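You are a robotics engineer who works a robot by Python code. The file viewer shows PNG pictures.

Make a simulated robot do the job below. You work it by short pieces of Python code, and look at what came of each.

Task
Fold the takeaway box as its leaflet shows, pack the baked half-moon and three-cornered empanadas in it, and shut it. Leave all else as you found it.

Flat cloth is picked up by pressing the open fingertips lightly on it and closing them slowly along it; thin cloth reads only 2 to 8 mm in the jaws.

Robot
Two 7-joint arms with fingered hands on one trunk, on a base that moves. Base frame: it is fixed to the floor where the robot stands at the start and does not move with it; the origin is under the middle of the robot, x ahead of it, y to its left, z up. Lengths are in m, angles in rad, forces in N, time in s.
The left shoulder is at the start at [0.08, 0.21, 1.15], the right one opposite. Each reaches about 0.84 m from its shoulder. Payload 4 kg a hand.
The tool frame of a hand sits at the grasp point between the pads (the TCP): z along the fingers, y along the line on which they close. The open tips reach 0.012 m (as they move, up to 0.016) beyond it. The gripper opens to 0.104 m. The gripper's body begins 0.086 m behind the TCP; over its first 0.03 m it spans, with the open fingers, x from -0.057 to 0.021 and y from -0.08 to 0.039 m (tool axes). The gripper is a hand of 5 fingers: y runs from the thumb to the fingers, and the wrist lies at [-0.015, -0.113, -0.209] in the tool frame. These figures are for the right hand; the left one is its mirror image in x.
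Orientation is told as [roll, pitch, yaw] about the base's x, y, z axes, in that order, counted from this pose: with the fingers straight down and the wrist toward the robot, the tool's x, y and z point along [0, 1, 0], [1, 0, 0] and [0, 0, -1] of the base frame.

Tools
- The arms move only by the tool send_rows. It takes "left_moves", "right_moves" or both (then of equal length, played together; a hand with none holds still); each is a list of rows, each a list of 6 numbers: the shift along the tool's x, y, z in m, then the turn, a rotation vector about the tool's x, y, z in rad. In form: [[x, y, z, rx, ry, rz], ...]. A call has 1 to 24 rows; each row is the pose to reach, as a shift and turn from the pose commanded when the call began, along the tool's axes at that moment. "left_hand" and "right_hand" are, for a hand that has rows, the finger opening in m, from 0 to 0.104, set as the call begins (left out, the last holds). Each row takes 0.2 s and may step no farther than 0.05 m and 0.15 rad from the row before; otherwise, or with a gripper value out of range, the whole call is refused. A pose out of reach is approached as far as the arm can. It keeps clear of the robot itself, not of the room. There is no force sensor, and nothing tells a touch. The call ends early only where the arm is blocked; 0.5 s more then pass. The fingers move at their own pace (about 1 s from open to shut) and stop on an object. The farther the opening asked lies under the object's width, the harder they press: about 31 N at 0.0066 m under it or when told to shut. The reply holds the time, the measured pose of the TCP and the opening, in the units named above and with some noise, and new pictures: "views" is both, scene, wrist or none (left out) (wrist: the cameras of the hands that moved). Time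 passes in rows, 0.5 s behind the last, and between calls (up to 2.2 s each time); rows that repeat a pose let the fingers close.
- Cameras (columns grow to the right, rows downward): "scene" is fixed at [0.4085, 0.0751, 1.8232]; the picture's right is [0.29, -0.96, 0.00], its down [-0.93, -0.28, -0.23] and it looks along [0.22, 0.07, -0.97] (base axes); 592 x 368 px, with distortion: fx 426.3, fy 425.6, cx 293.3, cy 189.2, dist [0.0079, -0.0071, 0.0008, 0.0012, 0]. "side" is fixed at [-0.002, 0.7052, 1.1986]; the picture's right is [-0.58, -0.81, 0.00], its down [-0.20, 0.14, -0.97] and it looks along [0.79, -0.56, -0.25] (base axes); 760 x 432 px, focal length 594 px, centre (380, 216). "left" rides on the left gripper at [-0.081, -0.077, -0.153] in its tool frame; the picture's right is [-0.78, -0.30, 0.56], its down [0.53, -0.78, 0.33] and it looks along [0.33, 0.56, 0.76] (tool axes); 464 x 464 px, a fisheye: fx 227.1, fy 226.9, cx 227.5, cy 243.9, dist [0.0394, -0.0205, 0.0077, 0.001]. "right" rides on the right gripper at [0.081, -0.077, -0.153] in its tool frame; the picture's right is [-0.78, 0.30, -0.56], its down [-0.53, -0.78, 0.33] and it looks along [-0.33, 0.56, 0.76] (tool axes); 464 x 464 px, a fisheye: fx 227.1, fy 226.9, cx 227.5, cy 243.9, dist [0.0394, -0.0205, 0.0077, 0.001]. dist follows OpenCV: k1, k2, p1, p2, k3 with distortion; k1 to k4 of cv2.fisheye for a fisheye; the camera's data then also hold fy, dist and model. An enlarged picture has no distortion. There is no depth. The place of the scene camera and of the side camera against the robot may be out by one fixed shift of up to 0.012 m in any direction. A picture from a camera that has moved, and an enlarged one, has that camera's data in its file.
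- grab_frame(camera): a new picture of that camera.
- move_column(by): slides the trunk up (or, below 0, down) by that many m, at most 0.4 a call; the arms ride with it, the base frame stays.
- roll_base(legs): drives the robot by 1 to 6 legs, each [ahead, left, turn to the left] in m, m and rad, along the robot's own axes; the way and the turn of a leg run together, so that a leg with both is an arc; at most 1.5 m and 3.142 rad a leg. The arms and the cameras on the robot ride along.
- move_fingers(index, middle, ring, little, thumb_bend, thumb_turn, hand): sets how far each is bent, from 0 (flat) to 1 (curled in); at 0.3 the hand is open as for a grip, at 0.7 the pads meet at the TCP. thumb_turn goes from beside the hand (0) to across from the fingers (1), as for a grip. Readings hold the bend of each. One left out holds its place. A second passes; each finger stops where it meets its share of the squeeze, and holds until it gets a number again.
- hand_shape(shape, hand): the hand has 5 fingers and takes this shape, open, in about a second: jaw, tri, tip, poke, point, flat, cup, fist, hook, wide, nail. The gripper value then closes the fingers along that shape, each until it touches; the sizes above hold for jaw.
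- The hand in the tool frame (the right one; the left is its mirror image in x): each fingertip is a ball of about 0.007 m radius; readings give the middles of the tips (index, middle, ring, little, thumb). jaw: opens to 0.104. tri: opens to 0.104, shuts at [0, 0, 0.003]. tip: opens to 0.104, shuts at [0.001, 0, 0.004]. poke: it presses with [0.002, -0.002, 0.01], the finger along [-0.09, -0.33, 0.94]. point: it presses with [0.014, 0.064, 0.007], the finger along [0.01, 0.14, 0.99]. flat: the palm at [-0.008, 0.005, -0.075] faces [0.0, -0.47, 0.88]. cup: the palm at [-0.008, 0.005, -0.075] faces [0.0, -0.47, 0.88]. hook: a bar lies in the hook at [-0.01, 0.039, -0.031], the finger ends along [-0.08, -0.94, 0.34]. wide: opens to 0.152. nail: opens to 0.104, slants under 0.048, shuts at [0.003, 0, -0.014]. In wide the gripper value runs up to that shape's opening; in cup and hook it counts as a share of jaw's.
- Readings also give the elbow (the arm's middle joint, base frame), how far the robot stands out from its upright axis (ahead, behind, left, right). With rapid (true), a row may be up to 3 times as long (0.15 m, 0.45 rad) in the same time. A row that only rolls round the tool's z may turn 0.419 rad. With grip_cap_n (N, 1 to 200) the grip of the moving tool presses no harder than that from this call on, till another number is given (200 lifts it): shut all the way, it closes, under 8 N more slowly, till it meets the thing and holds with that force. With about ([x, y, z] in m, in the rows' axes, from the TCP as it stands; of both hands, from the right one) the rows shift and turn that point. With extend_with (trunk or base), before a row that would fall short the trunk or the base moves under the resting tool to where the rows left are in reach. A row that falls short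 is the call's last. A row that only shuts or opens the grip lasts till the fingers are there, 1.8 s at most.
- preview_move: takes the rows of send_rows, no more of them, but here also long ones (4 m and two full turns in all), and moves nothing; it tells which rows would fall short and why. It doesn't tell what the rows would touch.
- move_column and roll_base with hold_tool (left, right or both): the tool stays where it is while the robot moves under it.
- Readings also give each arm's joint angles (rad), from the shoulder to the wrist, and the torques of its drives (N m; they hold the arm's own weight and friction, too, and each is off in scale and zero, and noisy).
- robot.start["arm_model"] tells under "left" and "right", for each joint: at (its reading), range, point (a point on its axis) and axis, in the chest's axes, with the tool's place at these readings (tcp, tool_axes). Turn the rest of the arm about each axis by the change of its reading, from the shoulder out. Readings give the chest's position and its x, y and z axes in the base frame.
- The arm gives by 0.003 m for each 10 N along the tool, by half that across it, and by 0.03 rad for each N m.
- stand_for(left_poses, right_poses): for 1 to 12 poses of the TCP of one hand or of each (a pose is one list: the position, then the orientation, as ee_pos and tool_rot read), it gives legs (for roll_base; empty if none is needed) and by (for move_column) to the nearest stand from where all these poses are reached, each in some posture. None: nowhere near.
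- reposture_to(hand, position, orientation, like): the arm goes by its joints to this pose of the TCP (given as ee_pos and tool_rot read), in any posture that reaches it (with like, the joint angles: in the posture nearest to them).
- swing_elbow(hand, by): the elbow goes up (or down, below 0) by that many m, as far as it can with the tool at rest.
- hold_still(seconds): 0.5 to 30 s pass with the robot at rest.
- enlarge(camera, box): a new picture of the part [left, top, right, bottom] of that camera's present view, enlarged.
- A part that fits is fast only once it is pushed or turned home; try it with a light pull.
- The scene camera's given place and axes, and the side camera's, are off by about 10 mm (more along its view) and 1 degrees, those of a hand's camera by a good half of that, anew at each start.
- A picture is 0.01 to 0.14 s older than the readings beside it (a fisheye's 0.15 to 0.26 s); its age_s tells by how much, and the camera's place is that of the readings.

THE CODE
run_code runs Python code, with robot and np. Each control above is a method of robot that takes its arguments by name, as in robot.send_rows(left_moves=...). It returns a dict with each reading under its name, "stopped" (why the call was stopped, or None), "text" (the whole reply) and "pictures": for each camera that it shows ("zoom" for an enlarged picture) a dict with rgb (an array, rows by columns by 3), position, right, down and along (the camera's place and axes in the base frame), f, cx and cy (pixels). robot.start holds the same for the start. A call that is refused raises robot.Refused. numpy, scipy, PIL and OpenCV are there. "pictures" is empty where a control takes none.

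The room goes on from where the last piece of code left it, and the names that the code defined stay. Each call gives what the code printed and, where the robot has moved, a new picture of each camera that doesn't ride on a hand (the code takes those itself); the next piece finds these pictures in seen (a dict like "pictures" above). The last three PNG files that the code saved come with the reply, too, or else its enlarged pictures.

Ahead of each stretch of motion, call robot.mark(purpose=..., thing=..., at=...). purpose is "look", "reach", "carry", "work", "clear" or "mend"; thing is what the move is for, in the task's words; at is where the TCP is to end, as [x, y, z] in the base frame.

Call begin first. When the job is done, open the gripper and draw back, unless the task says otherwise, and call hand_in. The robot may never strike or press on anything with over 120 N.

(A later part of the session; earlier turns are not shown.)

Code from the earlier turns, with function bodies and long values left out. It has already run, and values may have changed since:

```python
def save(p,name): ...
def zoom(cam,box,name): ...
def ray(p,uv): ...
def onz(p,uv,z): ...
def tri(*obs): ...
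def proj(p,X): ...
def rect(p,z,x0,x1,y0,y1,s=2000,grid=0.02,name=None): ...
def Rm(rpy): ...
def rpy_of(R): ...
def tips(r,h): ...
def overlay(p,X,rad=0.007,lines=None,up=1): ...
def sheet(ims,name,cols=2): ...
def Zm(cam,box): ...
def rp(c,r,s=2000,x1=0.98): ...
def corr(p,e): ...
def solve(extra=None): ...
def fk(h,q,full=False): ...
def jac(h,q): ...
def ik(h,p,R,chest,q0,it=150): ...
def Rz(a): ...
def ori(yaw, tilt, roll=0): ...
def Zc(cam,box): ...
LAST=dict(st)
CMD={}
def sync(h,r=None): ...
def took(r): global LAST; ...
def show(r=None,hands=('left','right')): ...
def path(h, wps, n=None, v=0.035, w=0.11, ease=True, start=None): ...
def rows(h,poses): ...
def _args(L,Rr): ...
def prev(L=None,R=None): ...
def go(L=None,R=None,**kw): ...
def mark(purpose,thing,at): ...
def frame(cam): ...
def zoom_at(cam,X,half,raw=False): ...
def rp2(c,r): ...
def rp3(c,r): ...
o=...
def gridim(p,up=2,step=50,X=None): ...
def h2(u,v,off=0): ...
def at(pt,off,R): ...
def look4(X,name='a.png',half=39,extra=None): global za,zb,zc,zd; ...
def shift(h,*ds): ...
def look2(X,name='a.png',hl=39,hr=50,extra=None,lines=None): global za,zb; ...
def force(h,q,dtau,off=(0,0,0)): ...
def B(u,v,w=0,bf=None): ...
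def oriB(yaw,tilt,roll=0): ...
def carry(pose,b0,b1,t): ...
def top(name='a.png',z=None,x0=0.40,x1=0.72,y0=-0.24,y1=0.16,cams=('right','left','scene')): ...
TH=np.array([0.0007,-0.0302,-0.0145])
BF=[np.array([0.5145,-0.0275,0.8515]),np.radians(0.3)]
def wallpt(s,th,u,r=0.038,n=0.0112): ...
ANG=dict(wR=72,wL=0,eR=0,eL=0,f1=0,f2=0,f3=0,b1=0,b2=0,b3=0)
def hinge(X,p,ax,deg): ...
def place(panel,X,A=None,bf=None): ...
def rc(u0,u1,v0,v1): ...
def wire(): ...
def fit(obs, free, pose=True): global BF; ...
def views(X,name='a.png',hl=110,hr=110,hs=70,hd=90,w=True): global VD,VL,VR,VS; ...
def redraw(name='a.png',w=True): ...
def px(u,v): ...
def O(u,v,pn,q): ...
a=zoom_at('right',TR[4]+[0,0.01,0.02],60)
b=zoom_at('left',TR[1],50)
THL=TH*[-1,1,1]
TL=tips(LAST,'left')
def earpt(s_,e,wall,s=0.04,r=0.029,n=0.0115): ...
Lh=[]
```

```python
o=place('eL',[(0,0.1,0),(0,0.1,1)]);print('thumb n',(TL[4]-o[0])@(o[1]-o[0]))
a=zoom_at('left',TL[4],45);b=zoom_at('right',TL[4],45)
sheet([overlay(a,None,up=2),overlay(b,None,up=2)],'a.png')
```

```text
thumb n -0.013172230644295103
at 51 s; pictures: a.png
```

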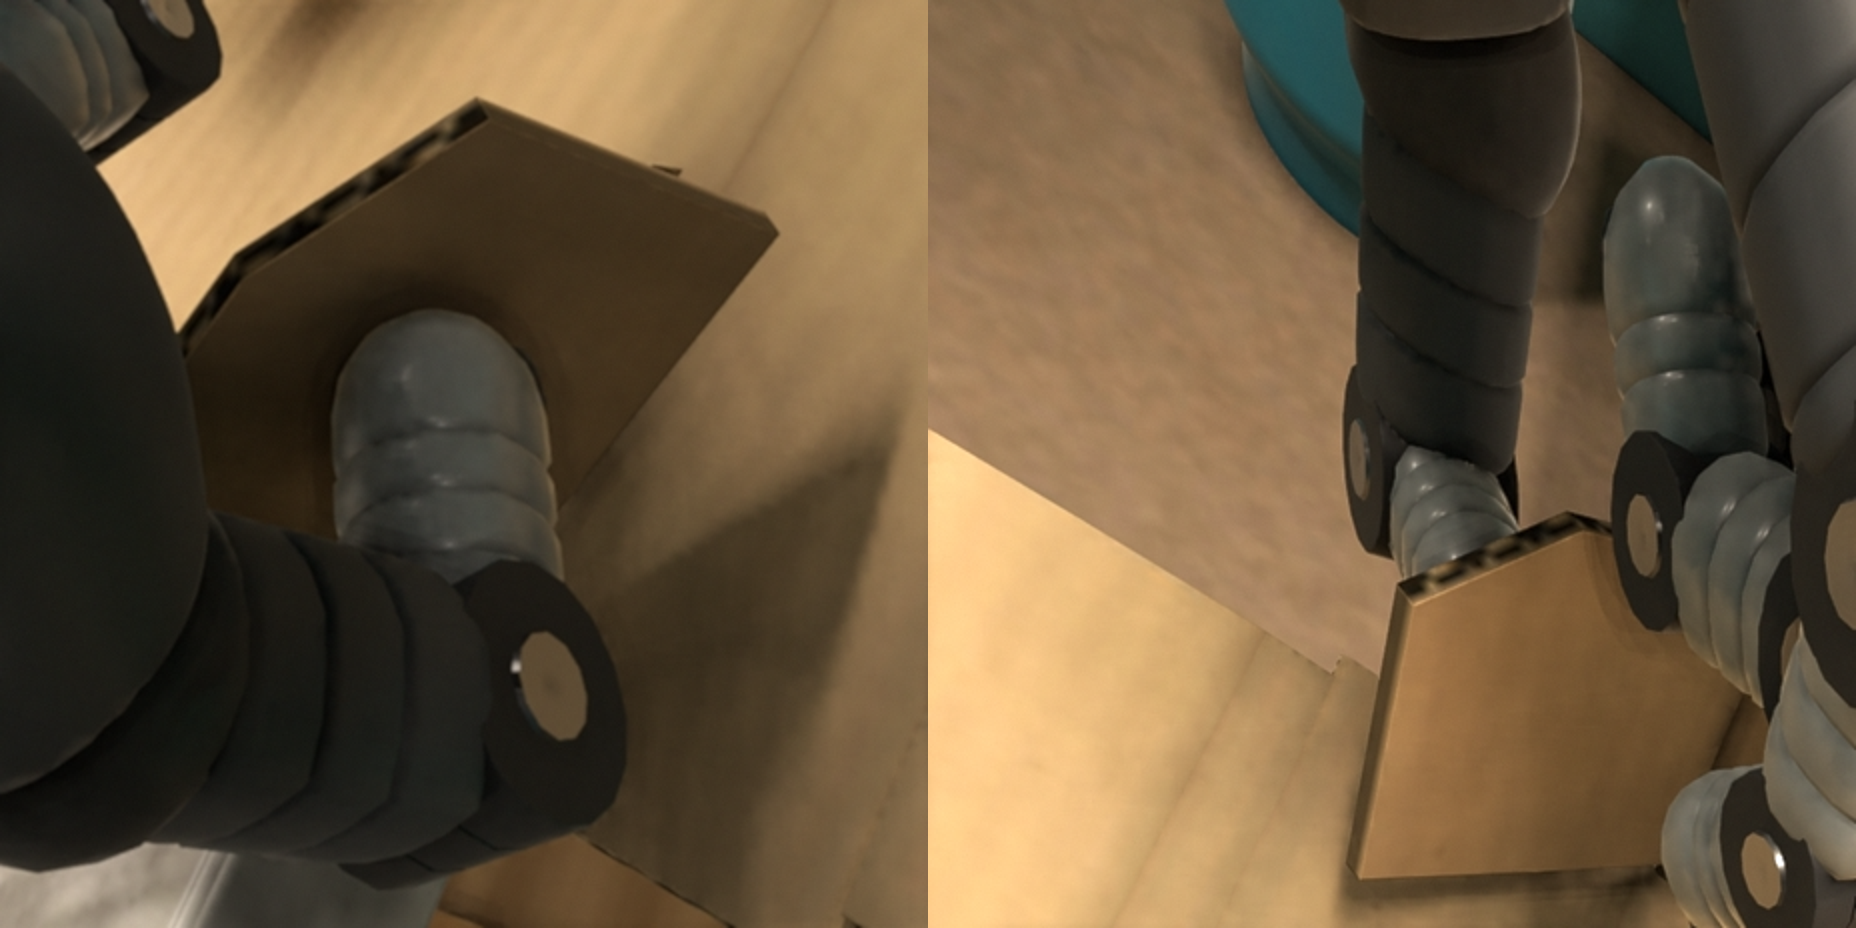

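```python
IXL=np.array([-0.0006,0.0591,0.0025]);IXR=np.array([0.0005,0.058,0.0015])
RhL=oriB(-75,-12)
p0,Rc=CMD['left']
Lh=path('left',[(p0+[-0.003,0.004,0.035],oriB(-54,24)),at(B(0.05,0.04,0.065),IXL,oriB(-70,-3)),at(B(0.06,0.04,0.03),IXL,RhL),at(B(0.06,0.04,0.0035),IXL,RhL)],n=13)
prev(Lh,None)
mark('reach','takeaway box',Lh[-1][0])
r=go(Lh[:2],None) if False else None
r=go(Lh,None,left_hand=0.104);show()
print((tips(LAST,'left')-BF[0])@Rz(BF[1]))
views(B(0.0,0.03,0.02),hl=110,hr=110,hs=90,w=True)
```

```text
every row is in reach
left fingertips at the last pose, as now bent (base frame): [[0.571, 0.054, 0.877], [0.575, 0.082, 0.917], [0.591, 0.086, 0.926], [0.602, 0.089, 0.932], [0.558, 0.112, 0.891]]
left pos [0.5659 0.0834 0.8731] dev mm [ 0.4 -1.7  3.4] drot [-0.007  0.002  0.   ] w 0.0944 nail
   q [-0.703, 0.335, 0.642, 1.773, 0.239, -1.904, -1.18] tau [-0.29, 5.02, -1.12, 3.64, 0.19, 0.45, -0.1] elbow [0.3054, 0.1487, 0.9483]
   tips [[-0.0013, 0.0529, 0.0043], [0.0084, -0.0042, -0.0468], [0.0249, -0.007, -0.0566], [0.0383, -0.0084, -0.0623], [-0.0001, -0.0585, 0.0018]] bend [0.33, 0.93, 0.95, 0.96, 0.34, 0.98]
right pos [ 0.5955 -0.0468  0.8558] dev mm [2.2 3.8 6.3] drot [ 0.011 -0.014 -0.003] w 0.0457 nail
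   q [0.517, 0.707, -1.246, 1.597, 0.841, -1.47, -0.473] tau [-1.14, 4.53, -0.14, 0.77, 0.3, -0.73, -0.13] elbow [0.4069, -0.3215, 1.0044]
   tips [[0.0009, 0.0304, -0.0143], [-0.009, -0.0044, -0.0472], [-0.0247, -0.0065, -0.0555], [-0.0353, -0.0086, -0.0622], [0.0015, -0.0305, -0.0154]] bend [0.61, 0.93, 0.95, 0.96, 0.39, 1.0]
chest [0.17, 0.0002, 1.2378] t 54.0
[[0.0581 0.0442 0.0067]
 [0.0559 0.0909 0.0683]
 [0.0717 0.0959 0.0784]
 [0.0846 0.0996 0.0842]
 [0.0312 0.1494 0.0316]]
at 55 s; pictures: scene, side, a.png
```

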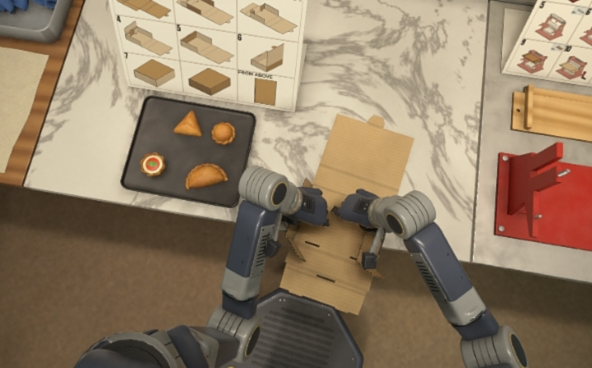

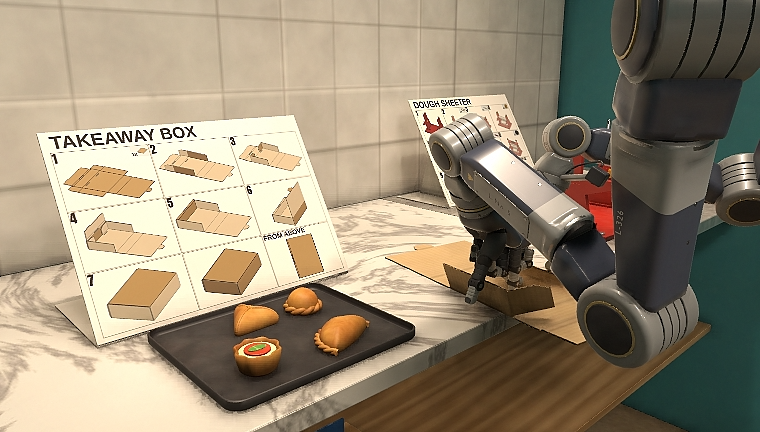

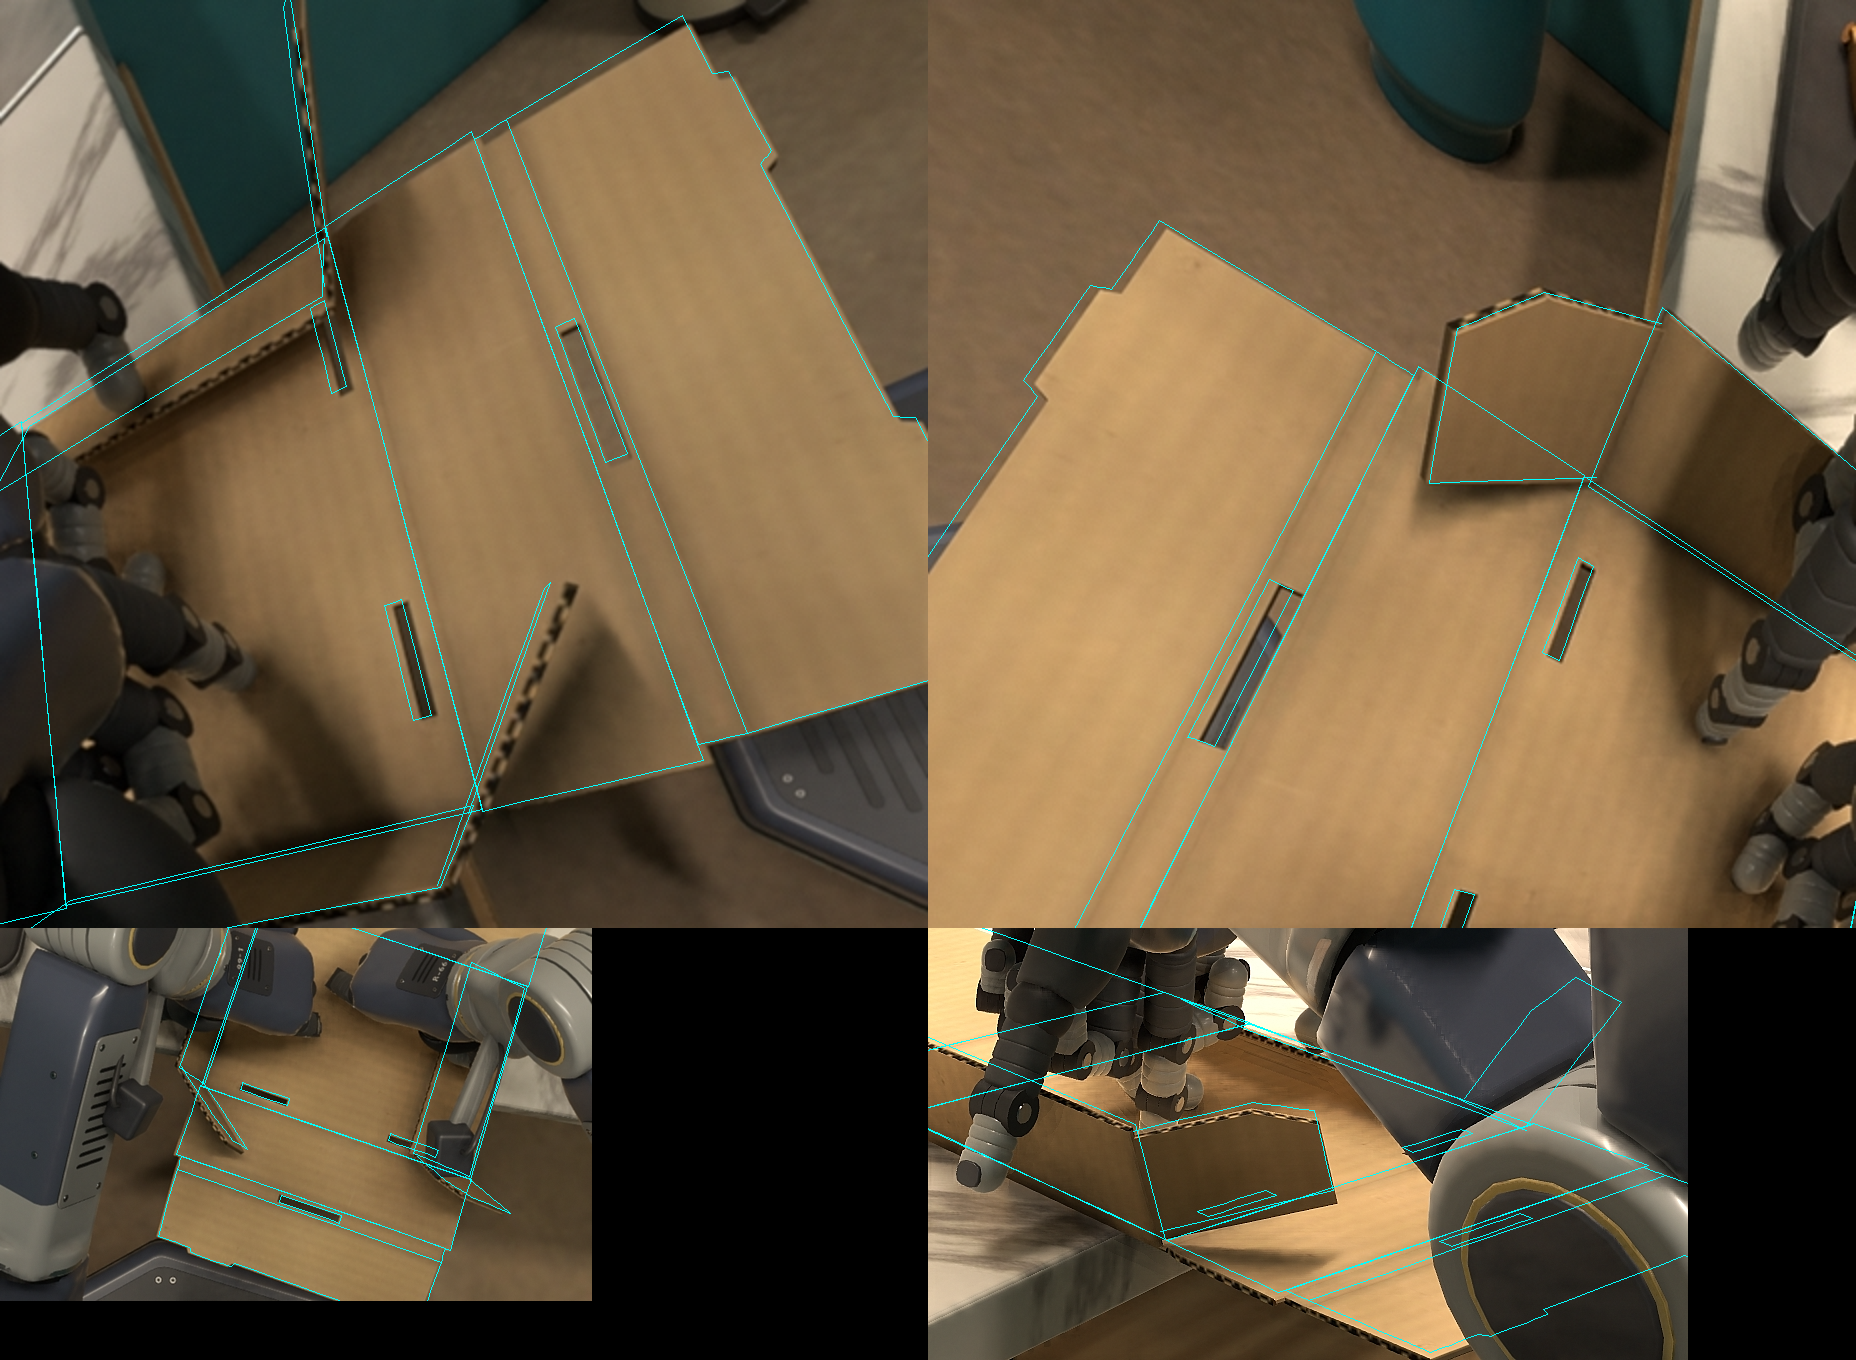

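```python
ANG['eL']=52
Rh=[]
for th,u,tl,r_ in ((154,0.073,-10,0.039),(148,0.073,-3,0.039),(138,0.072,4,0.040),(122,0.07,11,0.041),(104,0.068,18,0.042),(86,0.064,24,0.042),(70,0.06,28,0.043)):
    Rh.append(at(wallpt(-1,th,u,r=r_),TH,oriB(76,tl)))
Rh+=[at(B(0.054,-0.14,0.038),TH,oriB(78,30)),at(B(0.045,-0.156,0.042),TH,oriB(80,30))]
prev(None,Rh)
mark('clear','takeaway box: right side wall',Rh[-1][0])
r=go(None,Rh);show()
ANG.update(wR=70,eR=-35)
views(B(0.0,-0.09,0.02),hl=100,hr=110,hs=90,w=True)
```

```text
every row is in reach
right fingertips at the last pose, as now bent (base frame): [[0.565, -0.114, 0.923], [0.565, -0.161, 0.935], [0.579, -0.17, 0.94], [0.589, -0.177, 0.946], [0.554, -0.166, 0.894]]
left pos [0.5667 0.0827 0.8735] dev mm [ 1.2 -2.4  3.8] drot [-0.019 -0.001  0.003] w 0.0912 nail
   q [-0.703, 0.333, 0.646, 1.775, 0.25, -1.899, -1.18] tau [0.1, 3.81, -0.63, 3.13, -0.87, -0.2, -0.2] elbow [0.3054, 0.1487, 0.9483]
   tips [[-0.0011, 0.0526, 0.0042], [0.0084, -0.0042, -0.0468], [0.0249, -0.007, -0.0566], [0.0383, -0.0084, -0.0623], [-0.0001, -0.0585, 0.0018]] bend [0.35, 0.93, 0.95, 0.96, 0.34, 0.98]
right pos [ 0.5632 -0.1324  0.8977] dev mm [0.8 1.2 1.7] drot [ 0.004 -0.004  0.003] w 0.0479 nail
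   q [1.388, 0.272, -1.164, 1.655, 1.426, -1.618, -1.391] tau [-0.21, 3.05, 2.16, 4.93, 1.18, 0.37, -0.06] elbow [0.2458, -0.2862, 0.945]
   tips [[0.0013, 0.0313, -0.013], [-0.009, -0.0044, -0.0472], [-0.0247, -0.0065, -0.0555], [-0.0353, -0.0086, -0.0622], [0.0004, -0.0303, -0.013]] bend [0.6, 0.93, 0.95, 0.96, 0.39, 1.0]
chest [0.1706, -0.0011, 1.2378] t 57.0
at 62 s; pictures: scene, side, a.png
```

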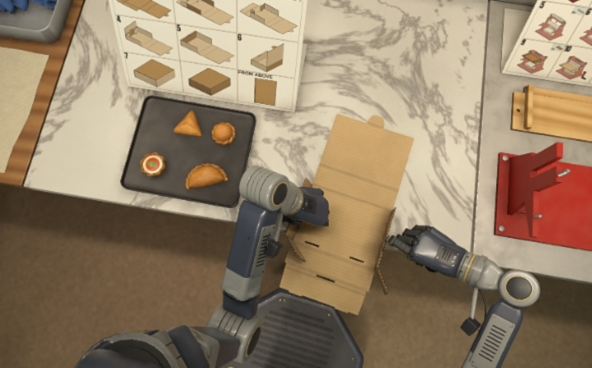

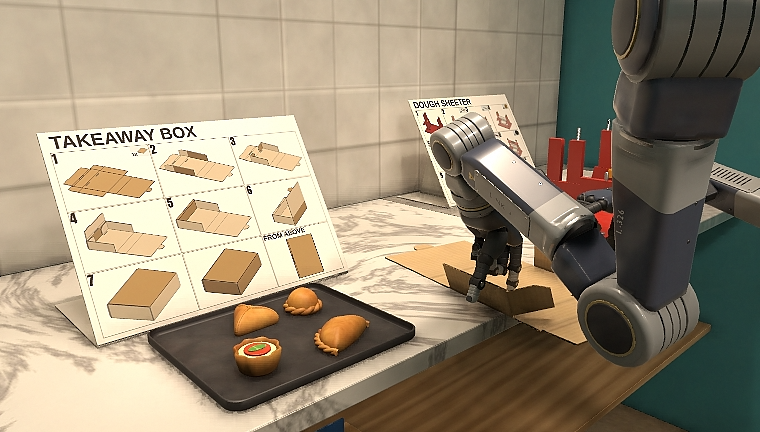

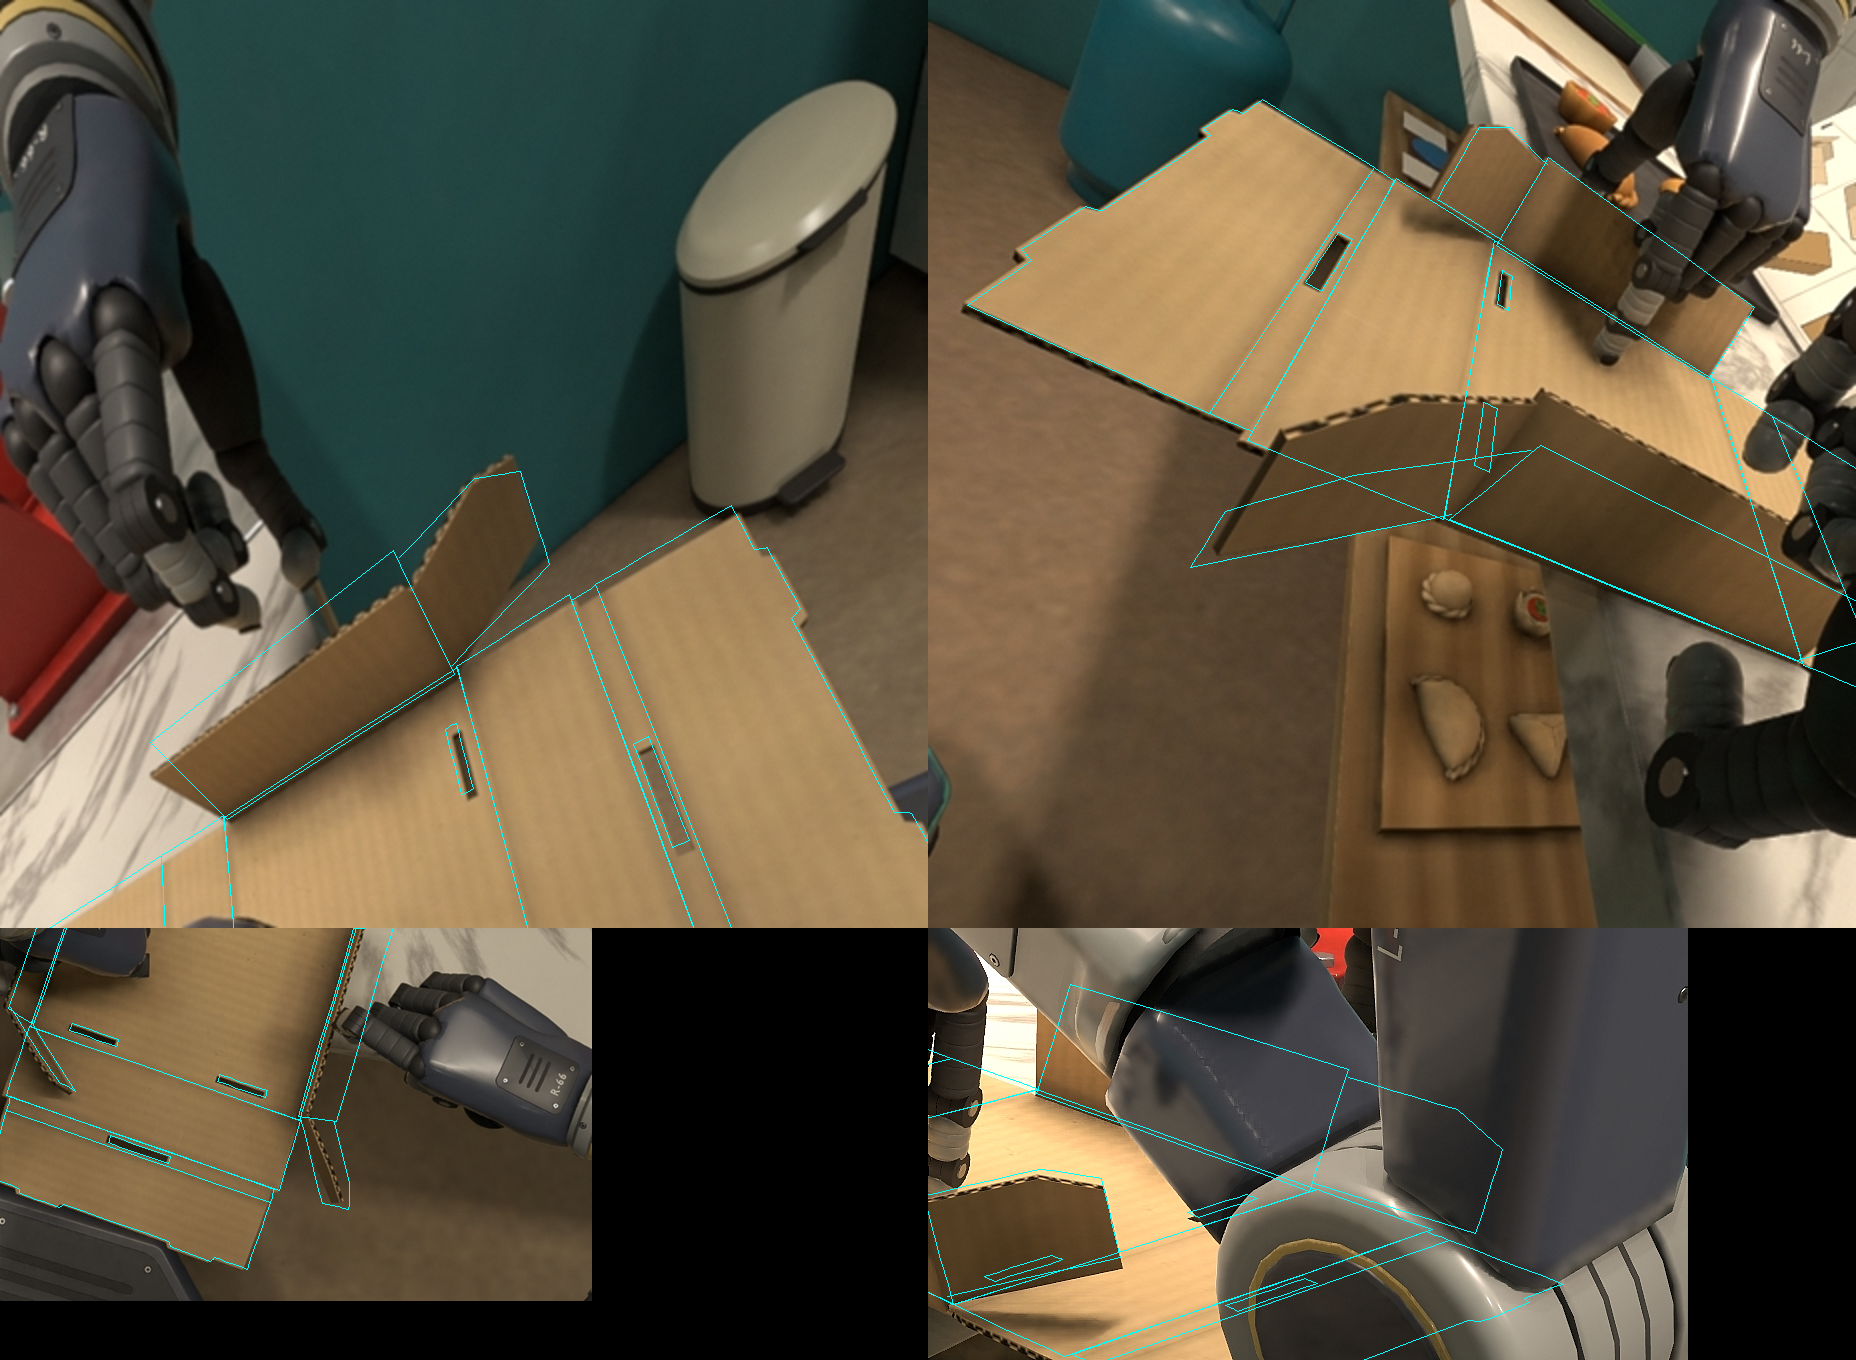

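```python
fit([O(152,778,'wR',(0.14,-0.146)),O(410,590,'wR',(0.002,-0.146)),O(1541,394,'wR',(0.002,-0.146,-0.0015)),O(1282,433,'eR',(-0.057,-0.1337,-0.0015)),O(1216,552,'eR',(-0.057,-0.1005,-0.0015)),O(511,459,'eR',(-0.057,-0.1337)),O(341,1200,'eR',(-0.057,-0.1337,-0.0015)),
 O(241,1086,'base',(0.009,-0.0535)),O(93,1034,'base',(0.009,0.0535)),O(138,1149,'f2',(-0.0545,0)),O(465,765,'base',(0.009,-0.0535)),O(1328,262,'f2',(-0.0545,0)),O(226,821,'base',(0.14,-0.0955))],['wR','eR'])
RE=oriB(80,-8)
Rh=path('right',[at(B(0.01,-0.135,0.075),IXR,oriB(80,14)),at(earpt(-1,-62,92,r=0.032,n=0.012),IXR,RE)],n=7)
for e,wl in ((-38,92),(-12,94),(16,97),(44,99),(72,97),(98,91),(122,85),(142,80),(157,77),(167,75)):
    Rh.append(at(earpt(-1,e,wl,r=0.032,n=0.0105),IXR,RE))
for p,R in Rh: print(((p+R@IXR-BF[0])@Rz(BF[1])).round(3),end=' ')
prev(None,Rh);
```

```text
BF [ 0.5153 -0.0065  0.8515] -2.3 {'wR': np.float64(92.5), 'eR': np.float64(-38.9)} res mm [2.1 3.6 1.3 1.7 1.4 2.3 0.5 1.  1.4 1.1 2.2 2.  0.7]
[ 0.044 -0.096  0.076] [ 0.026 -0.12   0.078] [ 0.011 -0.135  0.075] [ 0.002 -0.135  0.067] [-0.004 -0.135  0.056] [-0.007 -0.136  0.044] [-0.008 -0.136  0.032] [-0.024 -0.128  0.032] [-0.035 -0.112  0.032] [-0.039 -0.091  0.03 ] [-0.033 -0.071  0.027] [-0.019 -0.058  0.026] [-0.001 -0.056  0.03 ] [ 0.016 -0.061  0.034] [ 0.028 -0.071  0.036] [ 0.035 -0.081  0.035] [ 0.039 -0.088  0.034] every row is in reach
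right fingertips at the last pose, as now bent (base frame): [[0.545, -0.119, 0.904], [0.548, -0.15, 0.942], [0.563, -0.155, 0.951], [0.574, -0.158, 0.958], [0.532, -0.179, 0.913]]
at 64 s; pictures: scene, side
```

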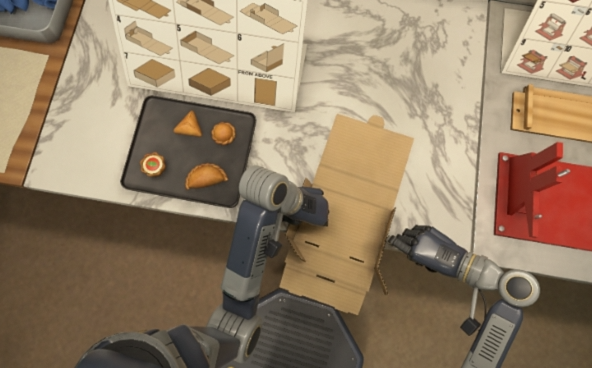

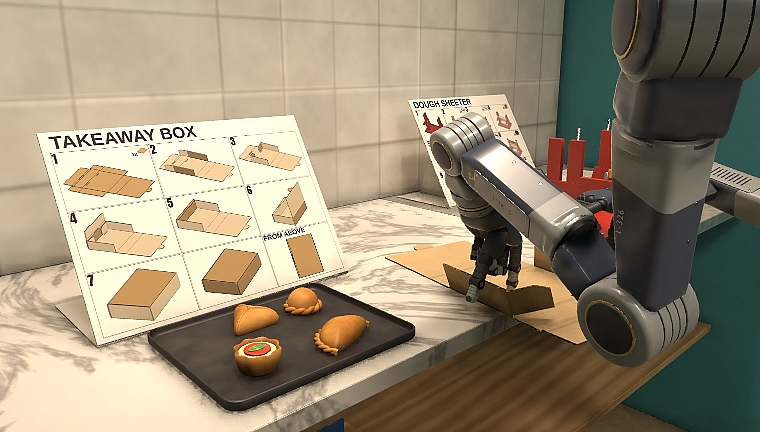

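```python
Rh2=[]
for i,(p,R) in enumerate(Rh):
    w=(p+R@IXR)[2]-BF[0][2]; Rh2.append((p+[0,0,max(0,0.029-w)+(0.002 if i in(12,13) else 0)],R))
mark('work','takeaway box: right ear',Rh2[-1][0])
r=go(None,Rh2,right_hand=0.104);show()
print((tips(LAST,'right')-BF[0])@Rz(BF[1]))
ANG.update(wR=75,eR=167)
views(B(0.02,-0.08,0.02),hl=80,hr=90,hs=70,w=True)
```

```text
left pos [0.5662 0.0831 0.8734] dev mm [ 0.7 -2.   3.7] drot [-0.017 -0.001  0.003] w 0.0904 nail
   q [-0.703, 0.337, 0.646, 1.777, 0.248, -1.904, -1.18] tau [0.12, 4.06, -1.2, 3.01, -0.71, -0.1, -0.14] elbow [0.3033, 0.1474, 0.9485]
   tips [[-0.0002, 0.0511, 0.0038], [0.0084, -0.0042, -0.0468], [0.0249, -0.007, -0.0566], [0.0383, -0.0084, -0.0623], [0.0001, -0.0587, 0.001]] bend [0.36, 0.93, 0.95, 0.96, 0.34, 0.98]
right pos [ 0.5385 -0.1515  0.895 ] dev mm [-0.4  0.7 -0.1] drot [ 0.003 -0.002 -0.003] w 0.0917 nail
   q [1.14, 0.546, -1.33, 1.934, 0.99, -1.67, -0.82] tau [-0.12, 5.55, 2.93, 4.03, 0.2, 0.64, -0.08] elbow [0.2957, -0.352, 0.9765]
   tips [[-0.0002, 0.0588, 0.0017], [-0.009, -0.0044, -0.0472], [-0.0247, -0.0065, -0.0555], [-0.0353, -0.0086, -0.0622], [0.0006, -0.0586, 0.0021]] bend [0.31, 0.93, 0.95, 0.96, 0.34, 0.97]
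chest [0.1709, -0.0006, 1.2367] t 68.3
[[ 0.0395 -0.0868  0.0338]
 [ 0.0382 -0.1435  0.0909]
 [ 0.0535 -0.1472  0.0994]
 [ 0.0637 -0.1502  0.1063]
 [ 0.0181 -0.2012  0.0494]]
at 73 s; pictures: scene, side, a.png
```

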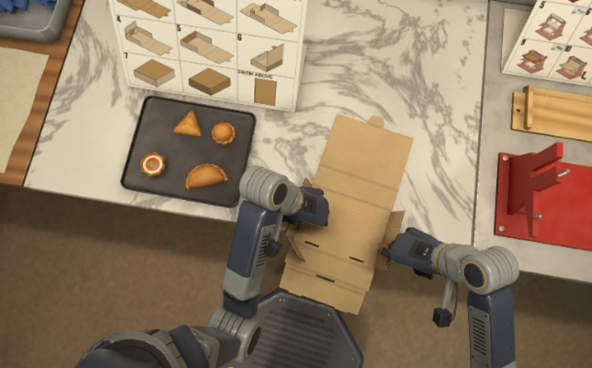

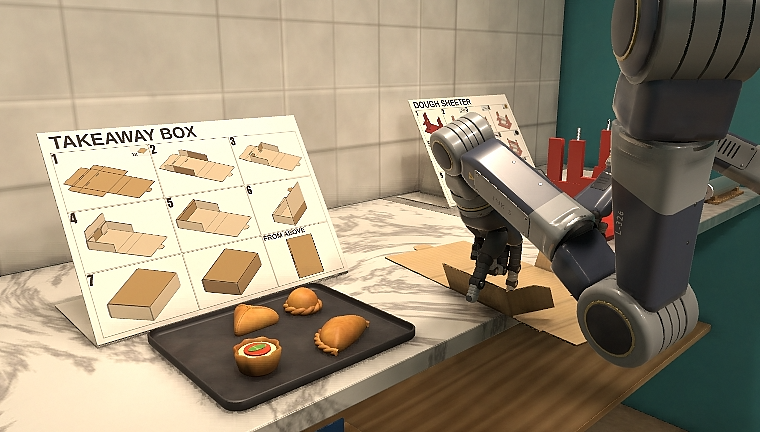

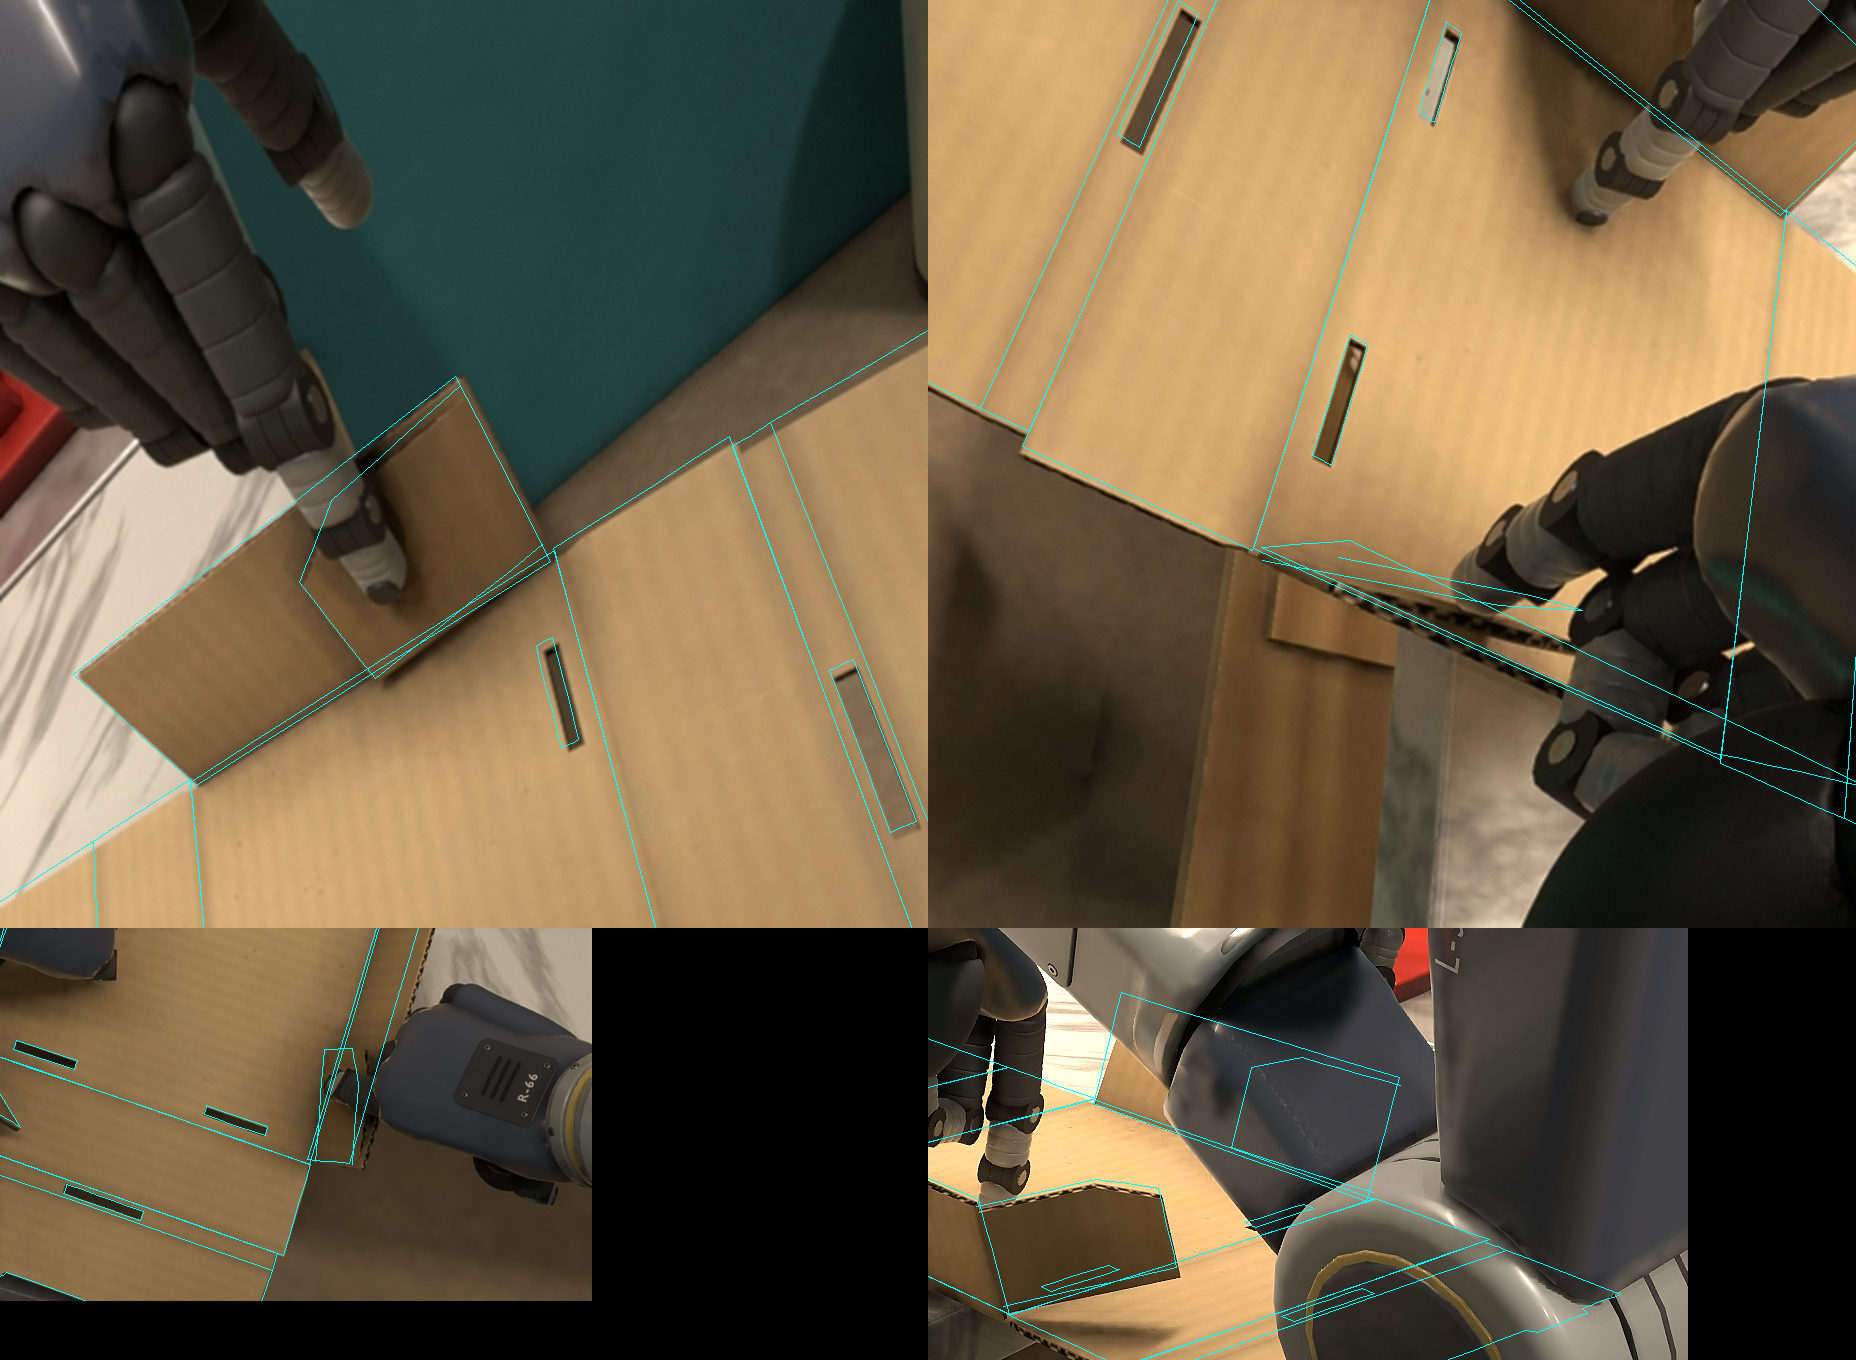

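```python
RH=oriB(76,-12)
Rh=path('right',[at(B(0.038,-0.07,0.034),IXR,RE),at(B(0.045,-0.048,0.036),IXR,oriB(79,-9)),at(B(0.074,-0.021,0.024),IXR,RH),at(B(0.08,-0.018,0.003),IXR,RH)],n=8)
prev(None,Rh)
mark('reach','takeaway box',Rh[-1][0])
r=go(None,Rh);show()
print((tips(LAST,'right')-BF[0])@Rz(BF[1]))
ANG.update(wR=90,eR=92)
views(B(0.01,-0.03,0.02),hl=110,hr=110,hs=80,w=True)
```

```text
every row is in reach
right fingertips at the last pose, as now bent (base frame): [[0.594, -0.03, 0.854], [0.589, -0.078, 0.915], [0.604, -0.083, 0.923], [0.615, -0.086, 0.931], [0.562, -0.136, 0.878]]
left pos [0.5644 0.0814 0.8736] dev mm [-1.1 -3.7  3.9] drot [-0.016 -0.002  0.003] w 0.0899 nail
   q [-0.703, 0.335, 0.646, 1.777, 0.246, -1.902, -1.18] tau [0.24, 4.48, -1.04, 2.77, -0.62, -0.18, -0.16] elbow [0.3033, 0.1474, 0.9485]
   tips [[-0.0002, 0.0511, 0.0038], [0.0084, -0.0042, -0.0468], [0.0249, -0.007, -0.0566], [0.0383, -0.0084, -0.0623], [0.0001, -0.0587, 0.001]] bend [0.36, 0.93, 0.95, 0.96, 0.34, 0.98]
right pos [ 0.5771 -0.0803  0.873 ] dev mm [-2.   1.7  5. ] drot [ 0.01  -0.009  0.006] w 0.1008 nail
   q [0.735, 0.62, -1.258, 1.747, 0.867, -1.518, -0.572] tau [0.12, 4.77, 1.54, 2.03, -0.38, 0.44, -0.17] elbow [0.3653, -0.3377, 0.9854]
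   tips [[0.0005, 0.056, 0.0029], [-0.009, -0.0044, -0.0472], [-0.0247, -0.0065, -0.0555], [-0.0353, -0.0086, -0.0622], [0.0001, -0.0601, 0.0017]] bend [0.32, 0.93, 0.95, 0.96, 0.3, 0.97]
chest [0.1698, -0.0024, 1.2359] t 77.2
[[ 0.0772 -0.0183  0.0077]
 [ 0.0744 -0.0685  0.0687]
 [ 0.0895 -0.0726  0.0773]
 [ 0.0996 -0.0758  0.0844]
 [ 0.0506 -0.1288  0.0316]]
at 82 s; pictures: scene, side, a.png
```

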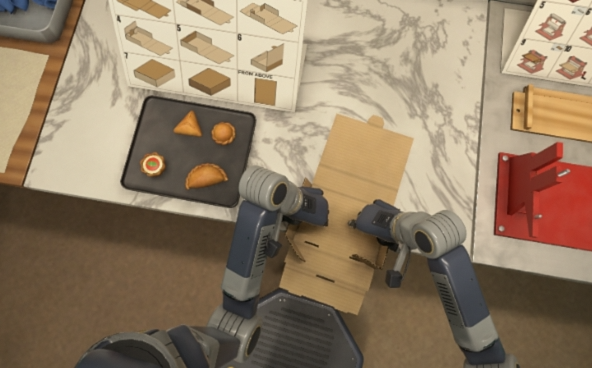

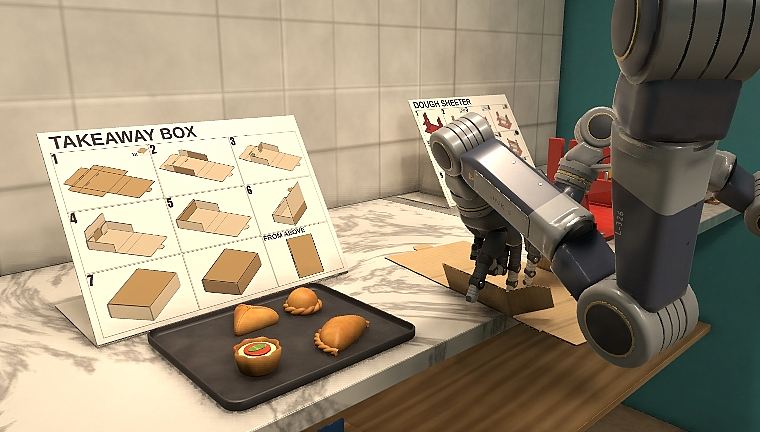

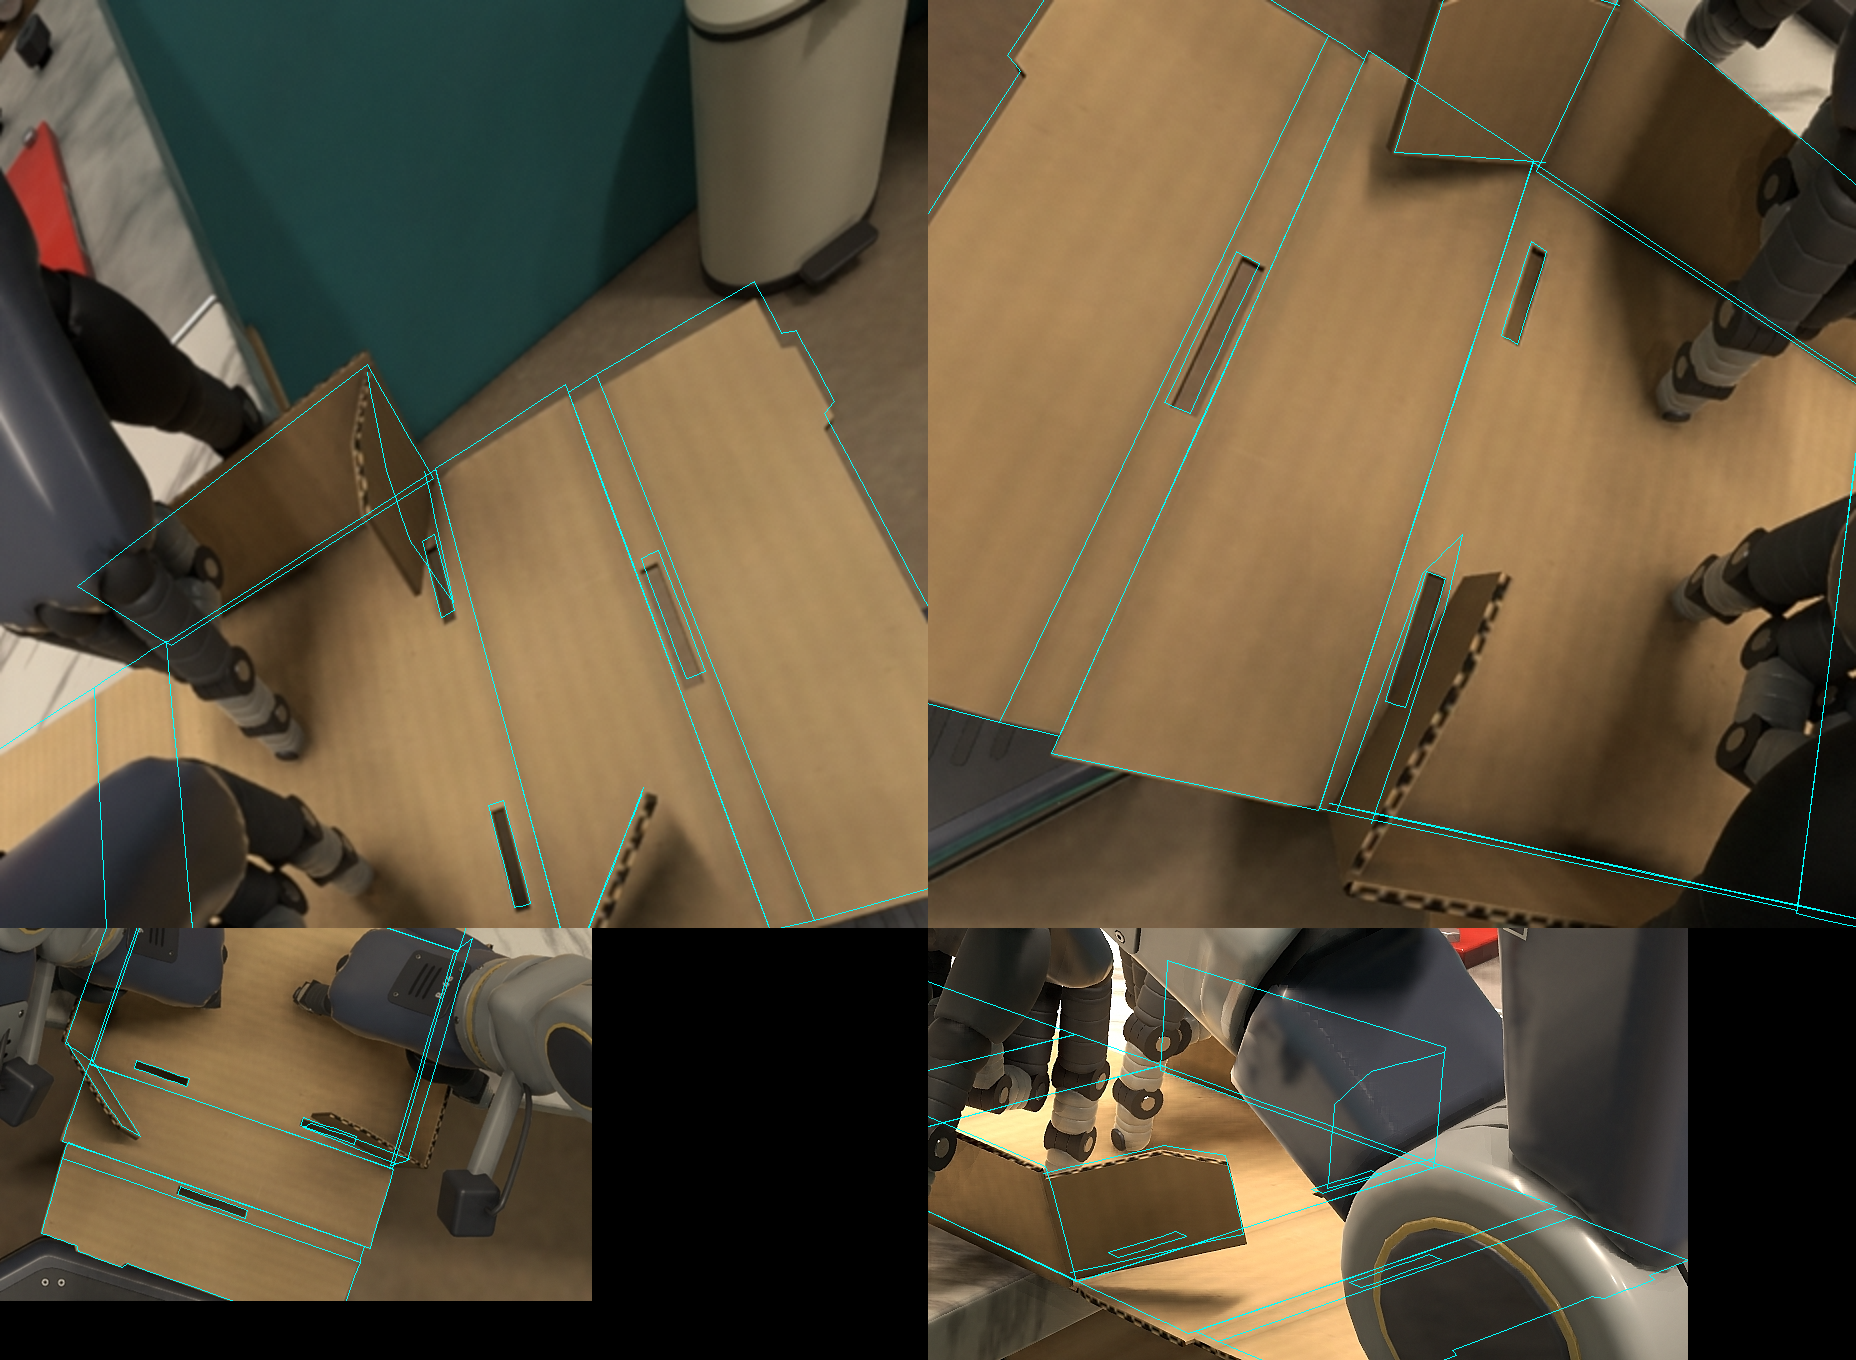

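```python
ANG.update(wR=75,eR=100)
Rh=path('right',[at(B(0.116,-0.028,0.003),IXR,RH)],n=3)
L0=CMD['left']
Lm=path('left',[(B(0.044,0.104,0.043),oriB(-78,2)),at(B(0.045,0.139,0.034),THL,oriB(-84,26))],n=7)
for th,tl in ((68,26),(88,25),(108,24),(126,22),(141,19),(152,16),(160,13),(166,10),(170,8)):
    Lm.append(at(wallpt(1,th,0.047,r=0.039),THL,oriB(-85,tl)))
Lm.append(at(B(0.047,0.058,0.0135),THL,oriB(-85,6)))
Lh=[L0]*2+Lm
prev(Lh,Rh)
print(len(Lh))
```

```text
every row is in reach
left fingertips at the last pose, as now bent (base frame): [[0.568, -0.033, 0.856], [0.575, 0.028, 0.901], [0.591, 0.032, 0.909], [0.603, 0.035, 0.915], [0.563, 0.078, 0.847]]
right fingertips at the last pose, as now bent (base frame): [[0.629, -0.041, 0.854], [0.625, -0.089, 0.915], [0.64, -0.095, 0.924], [0.65, -0.097, 0.931], [0.598, -0.148, 0.879]]
19
at 84 s; pictures: scene, side
```

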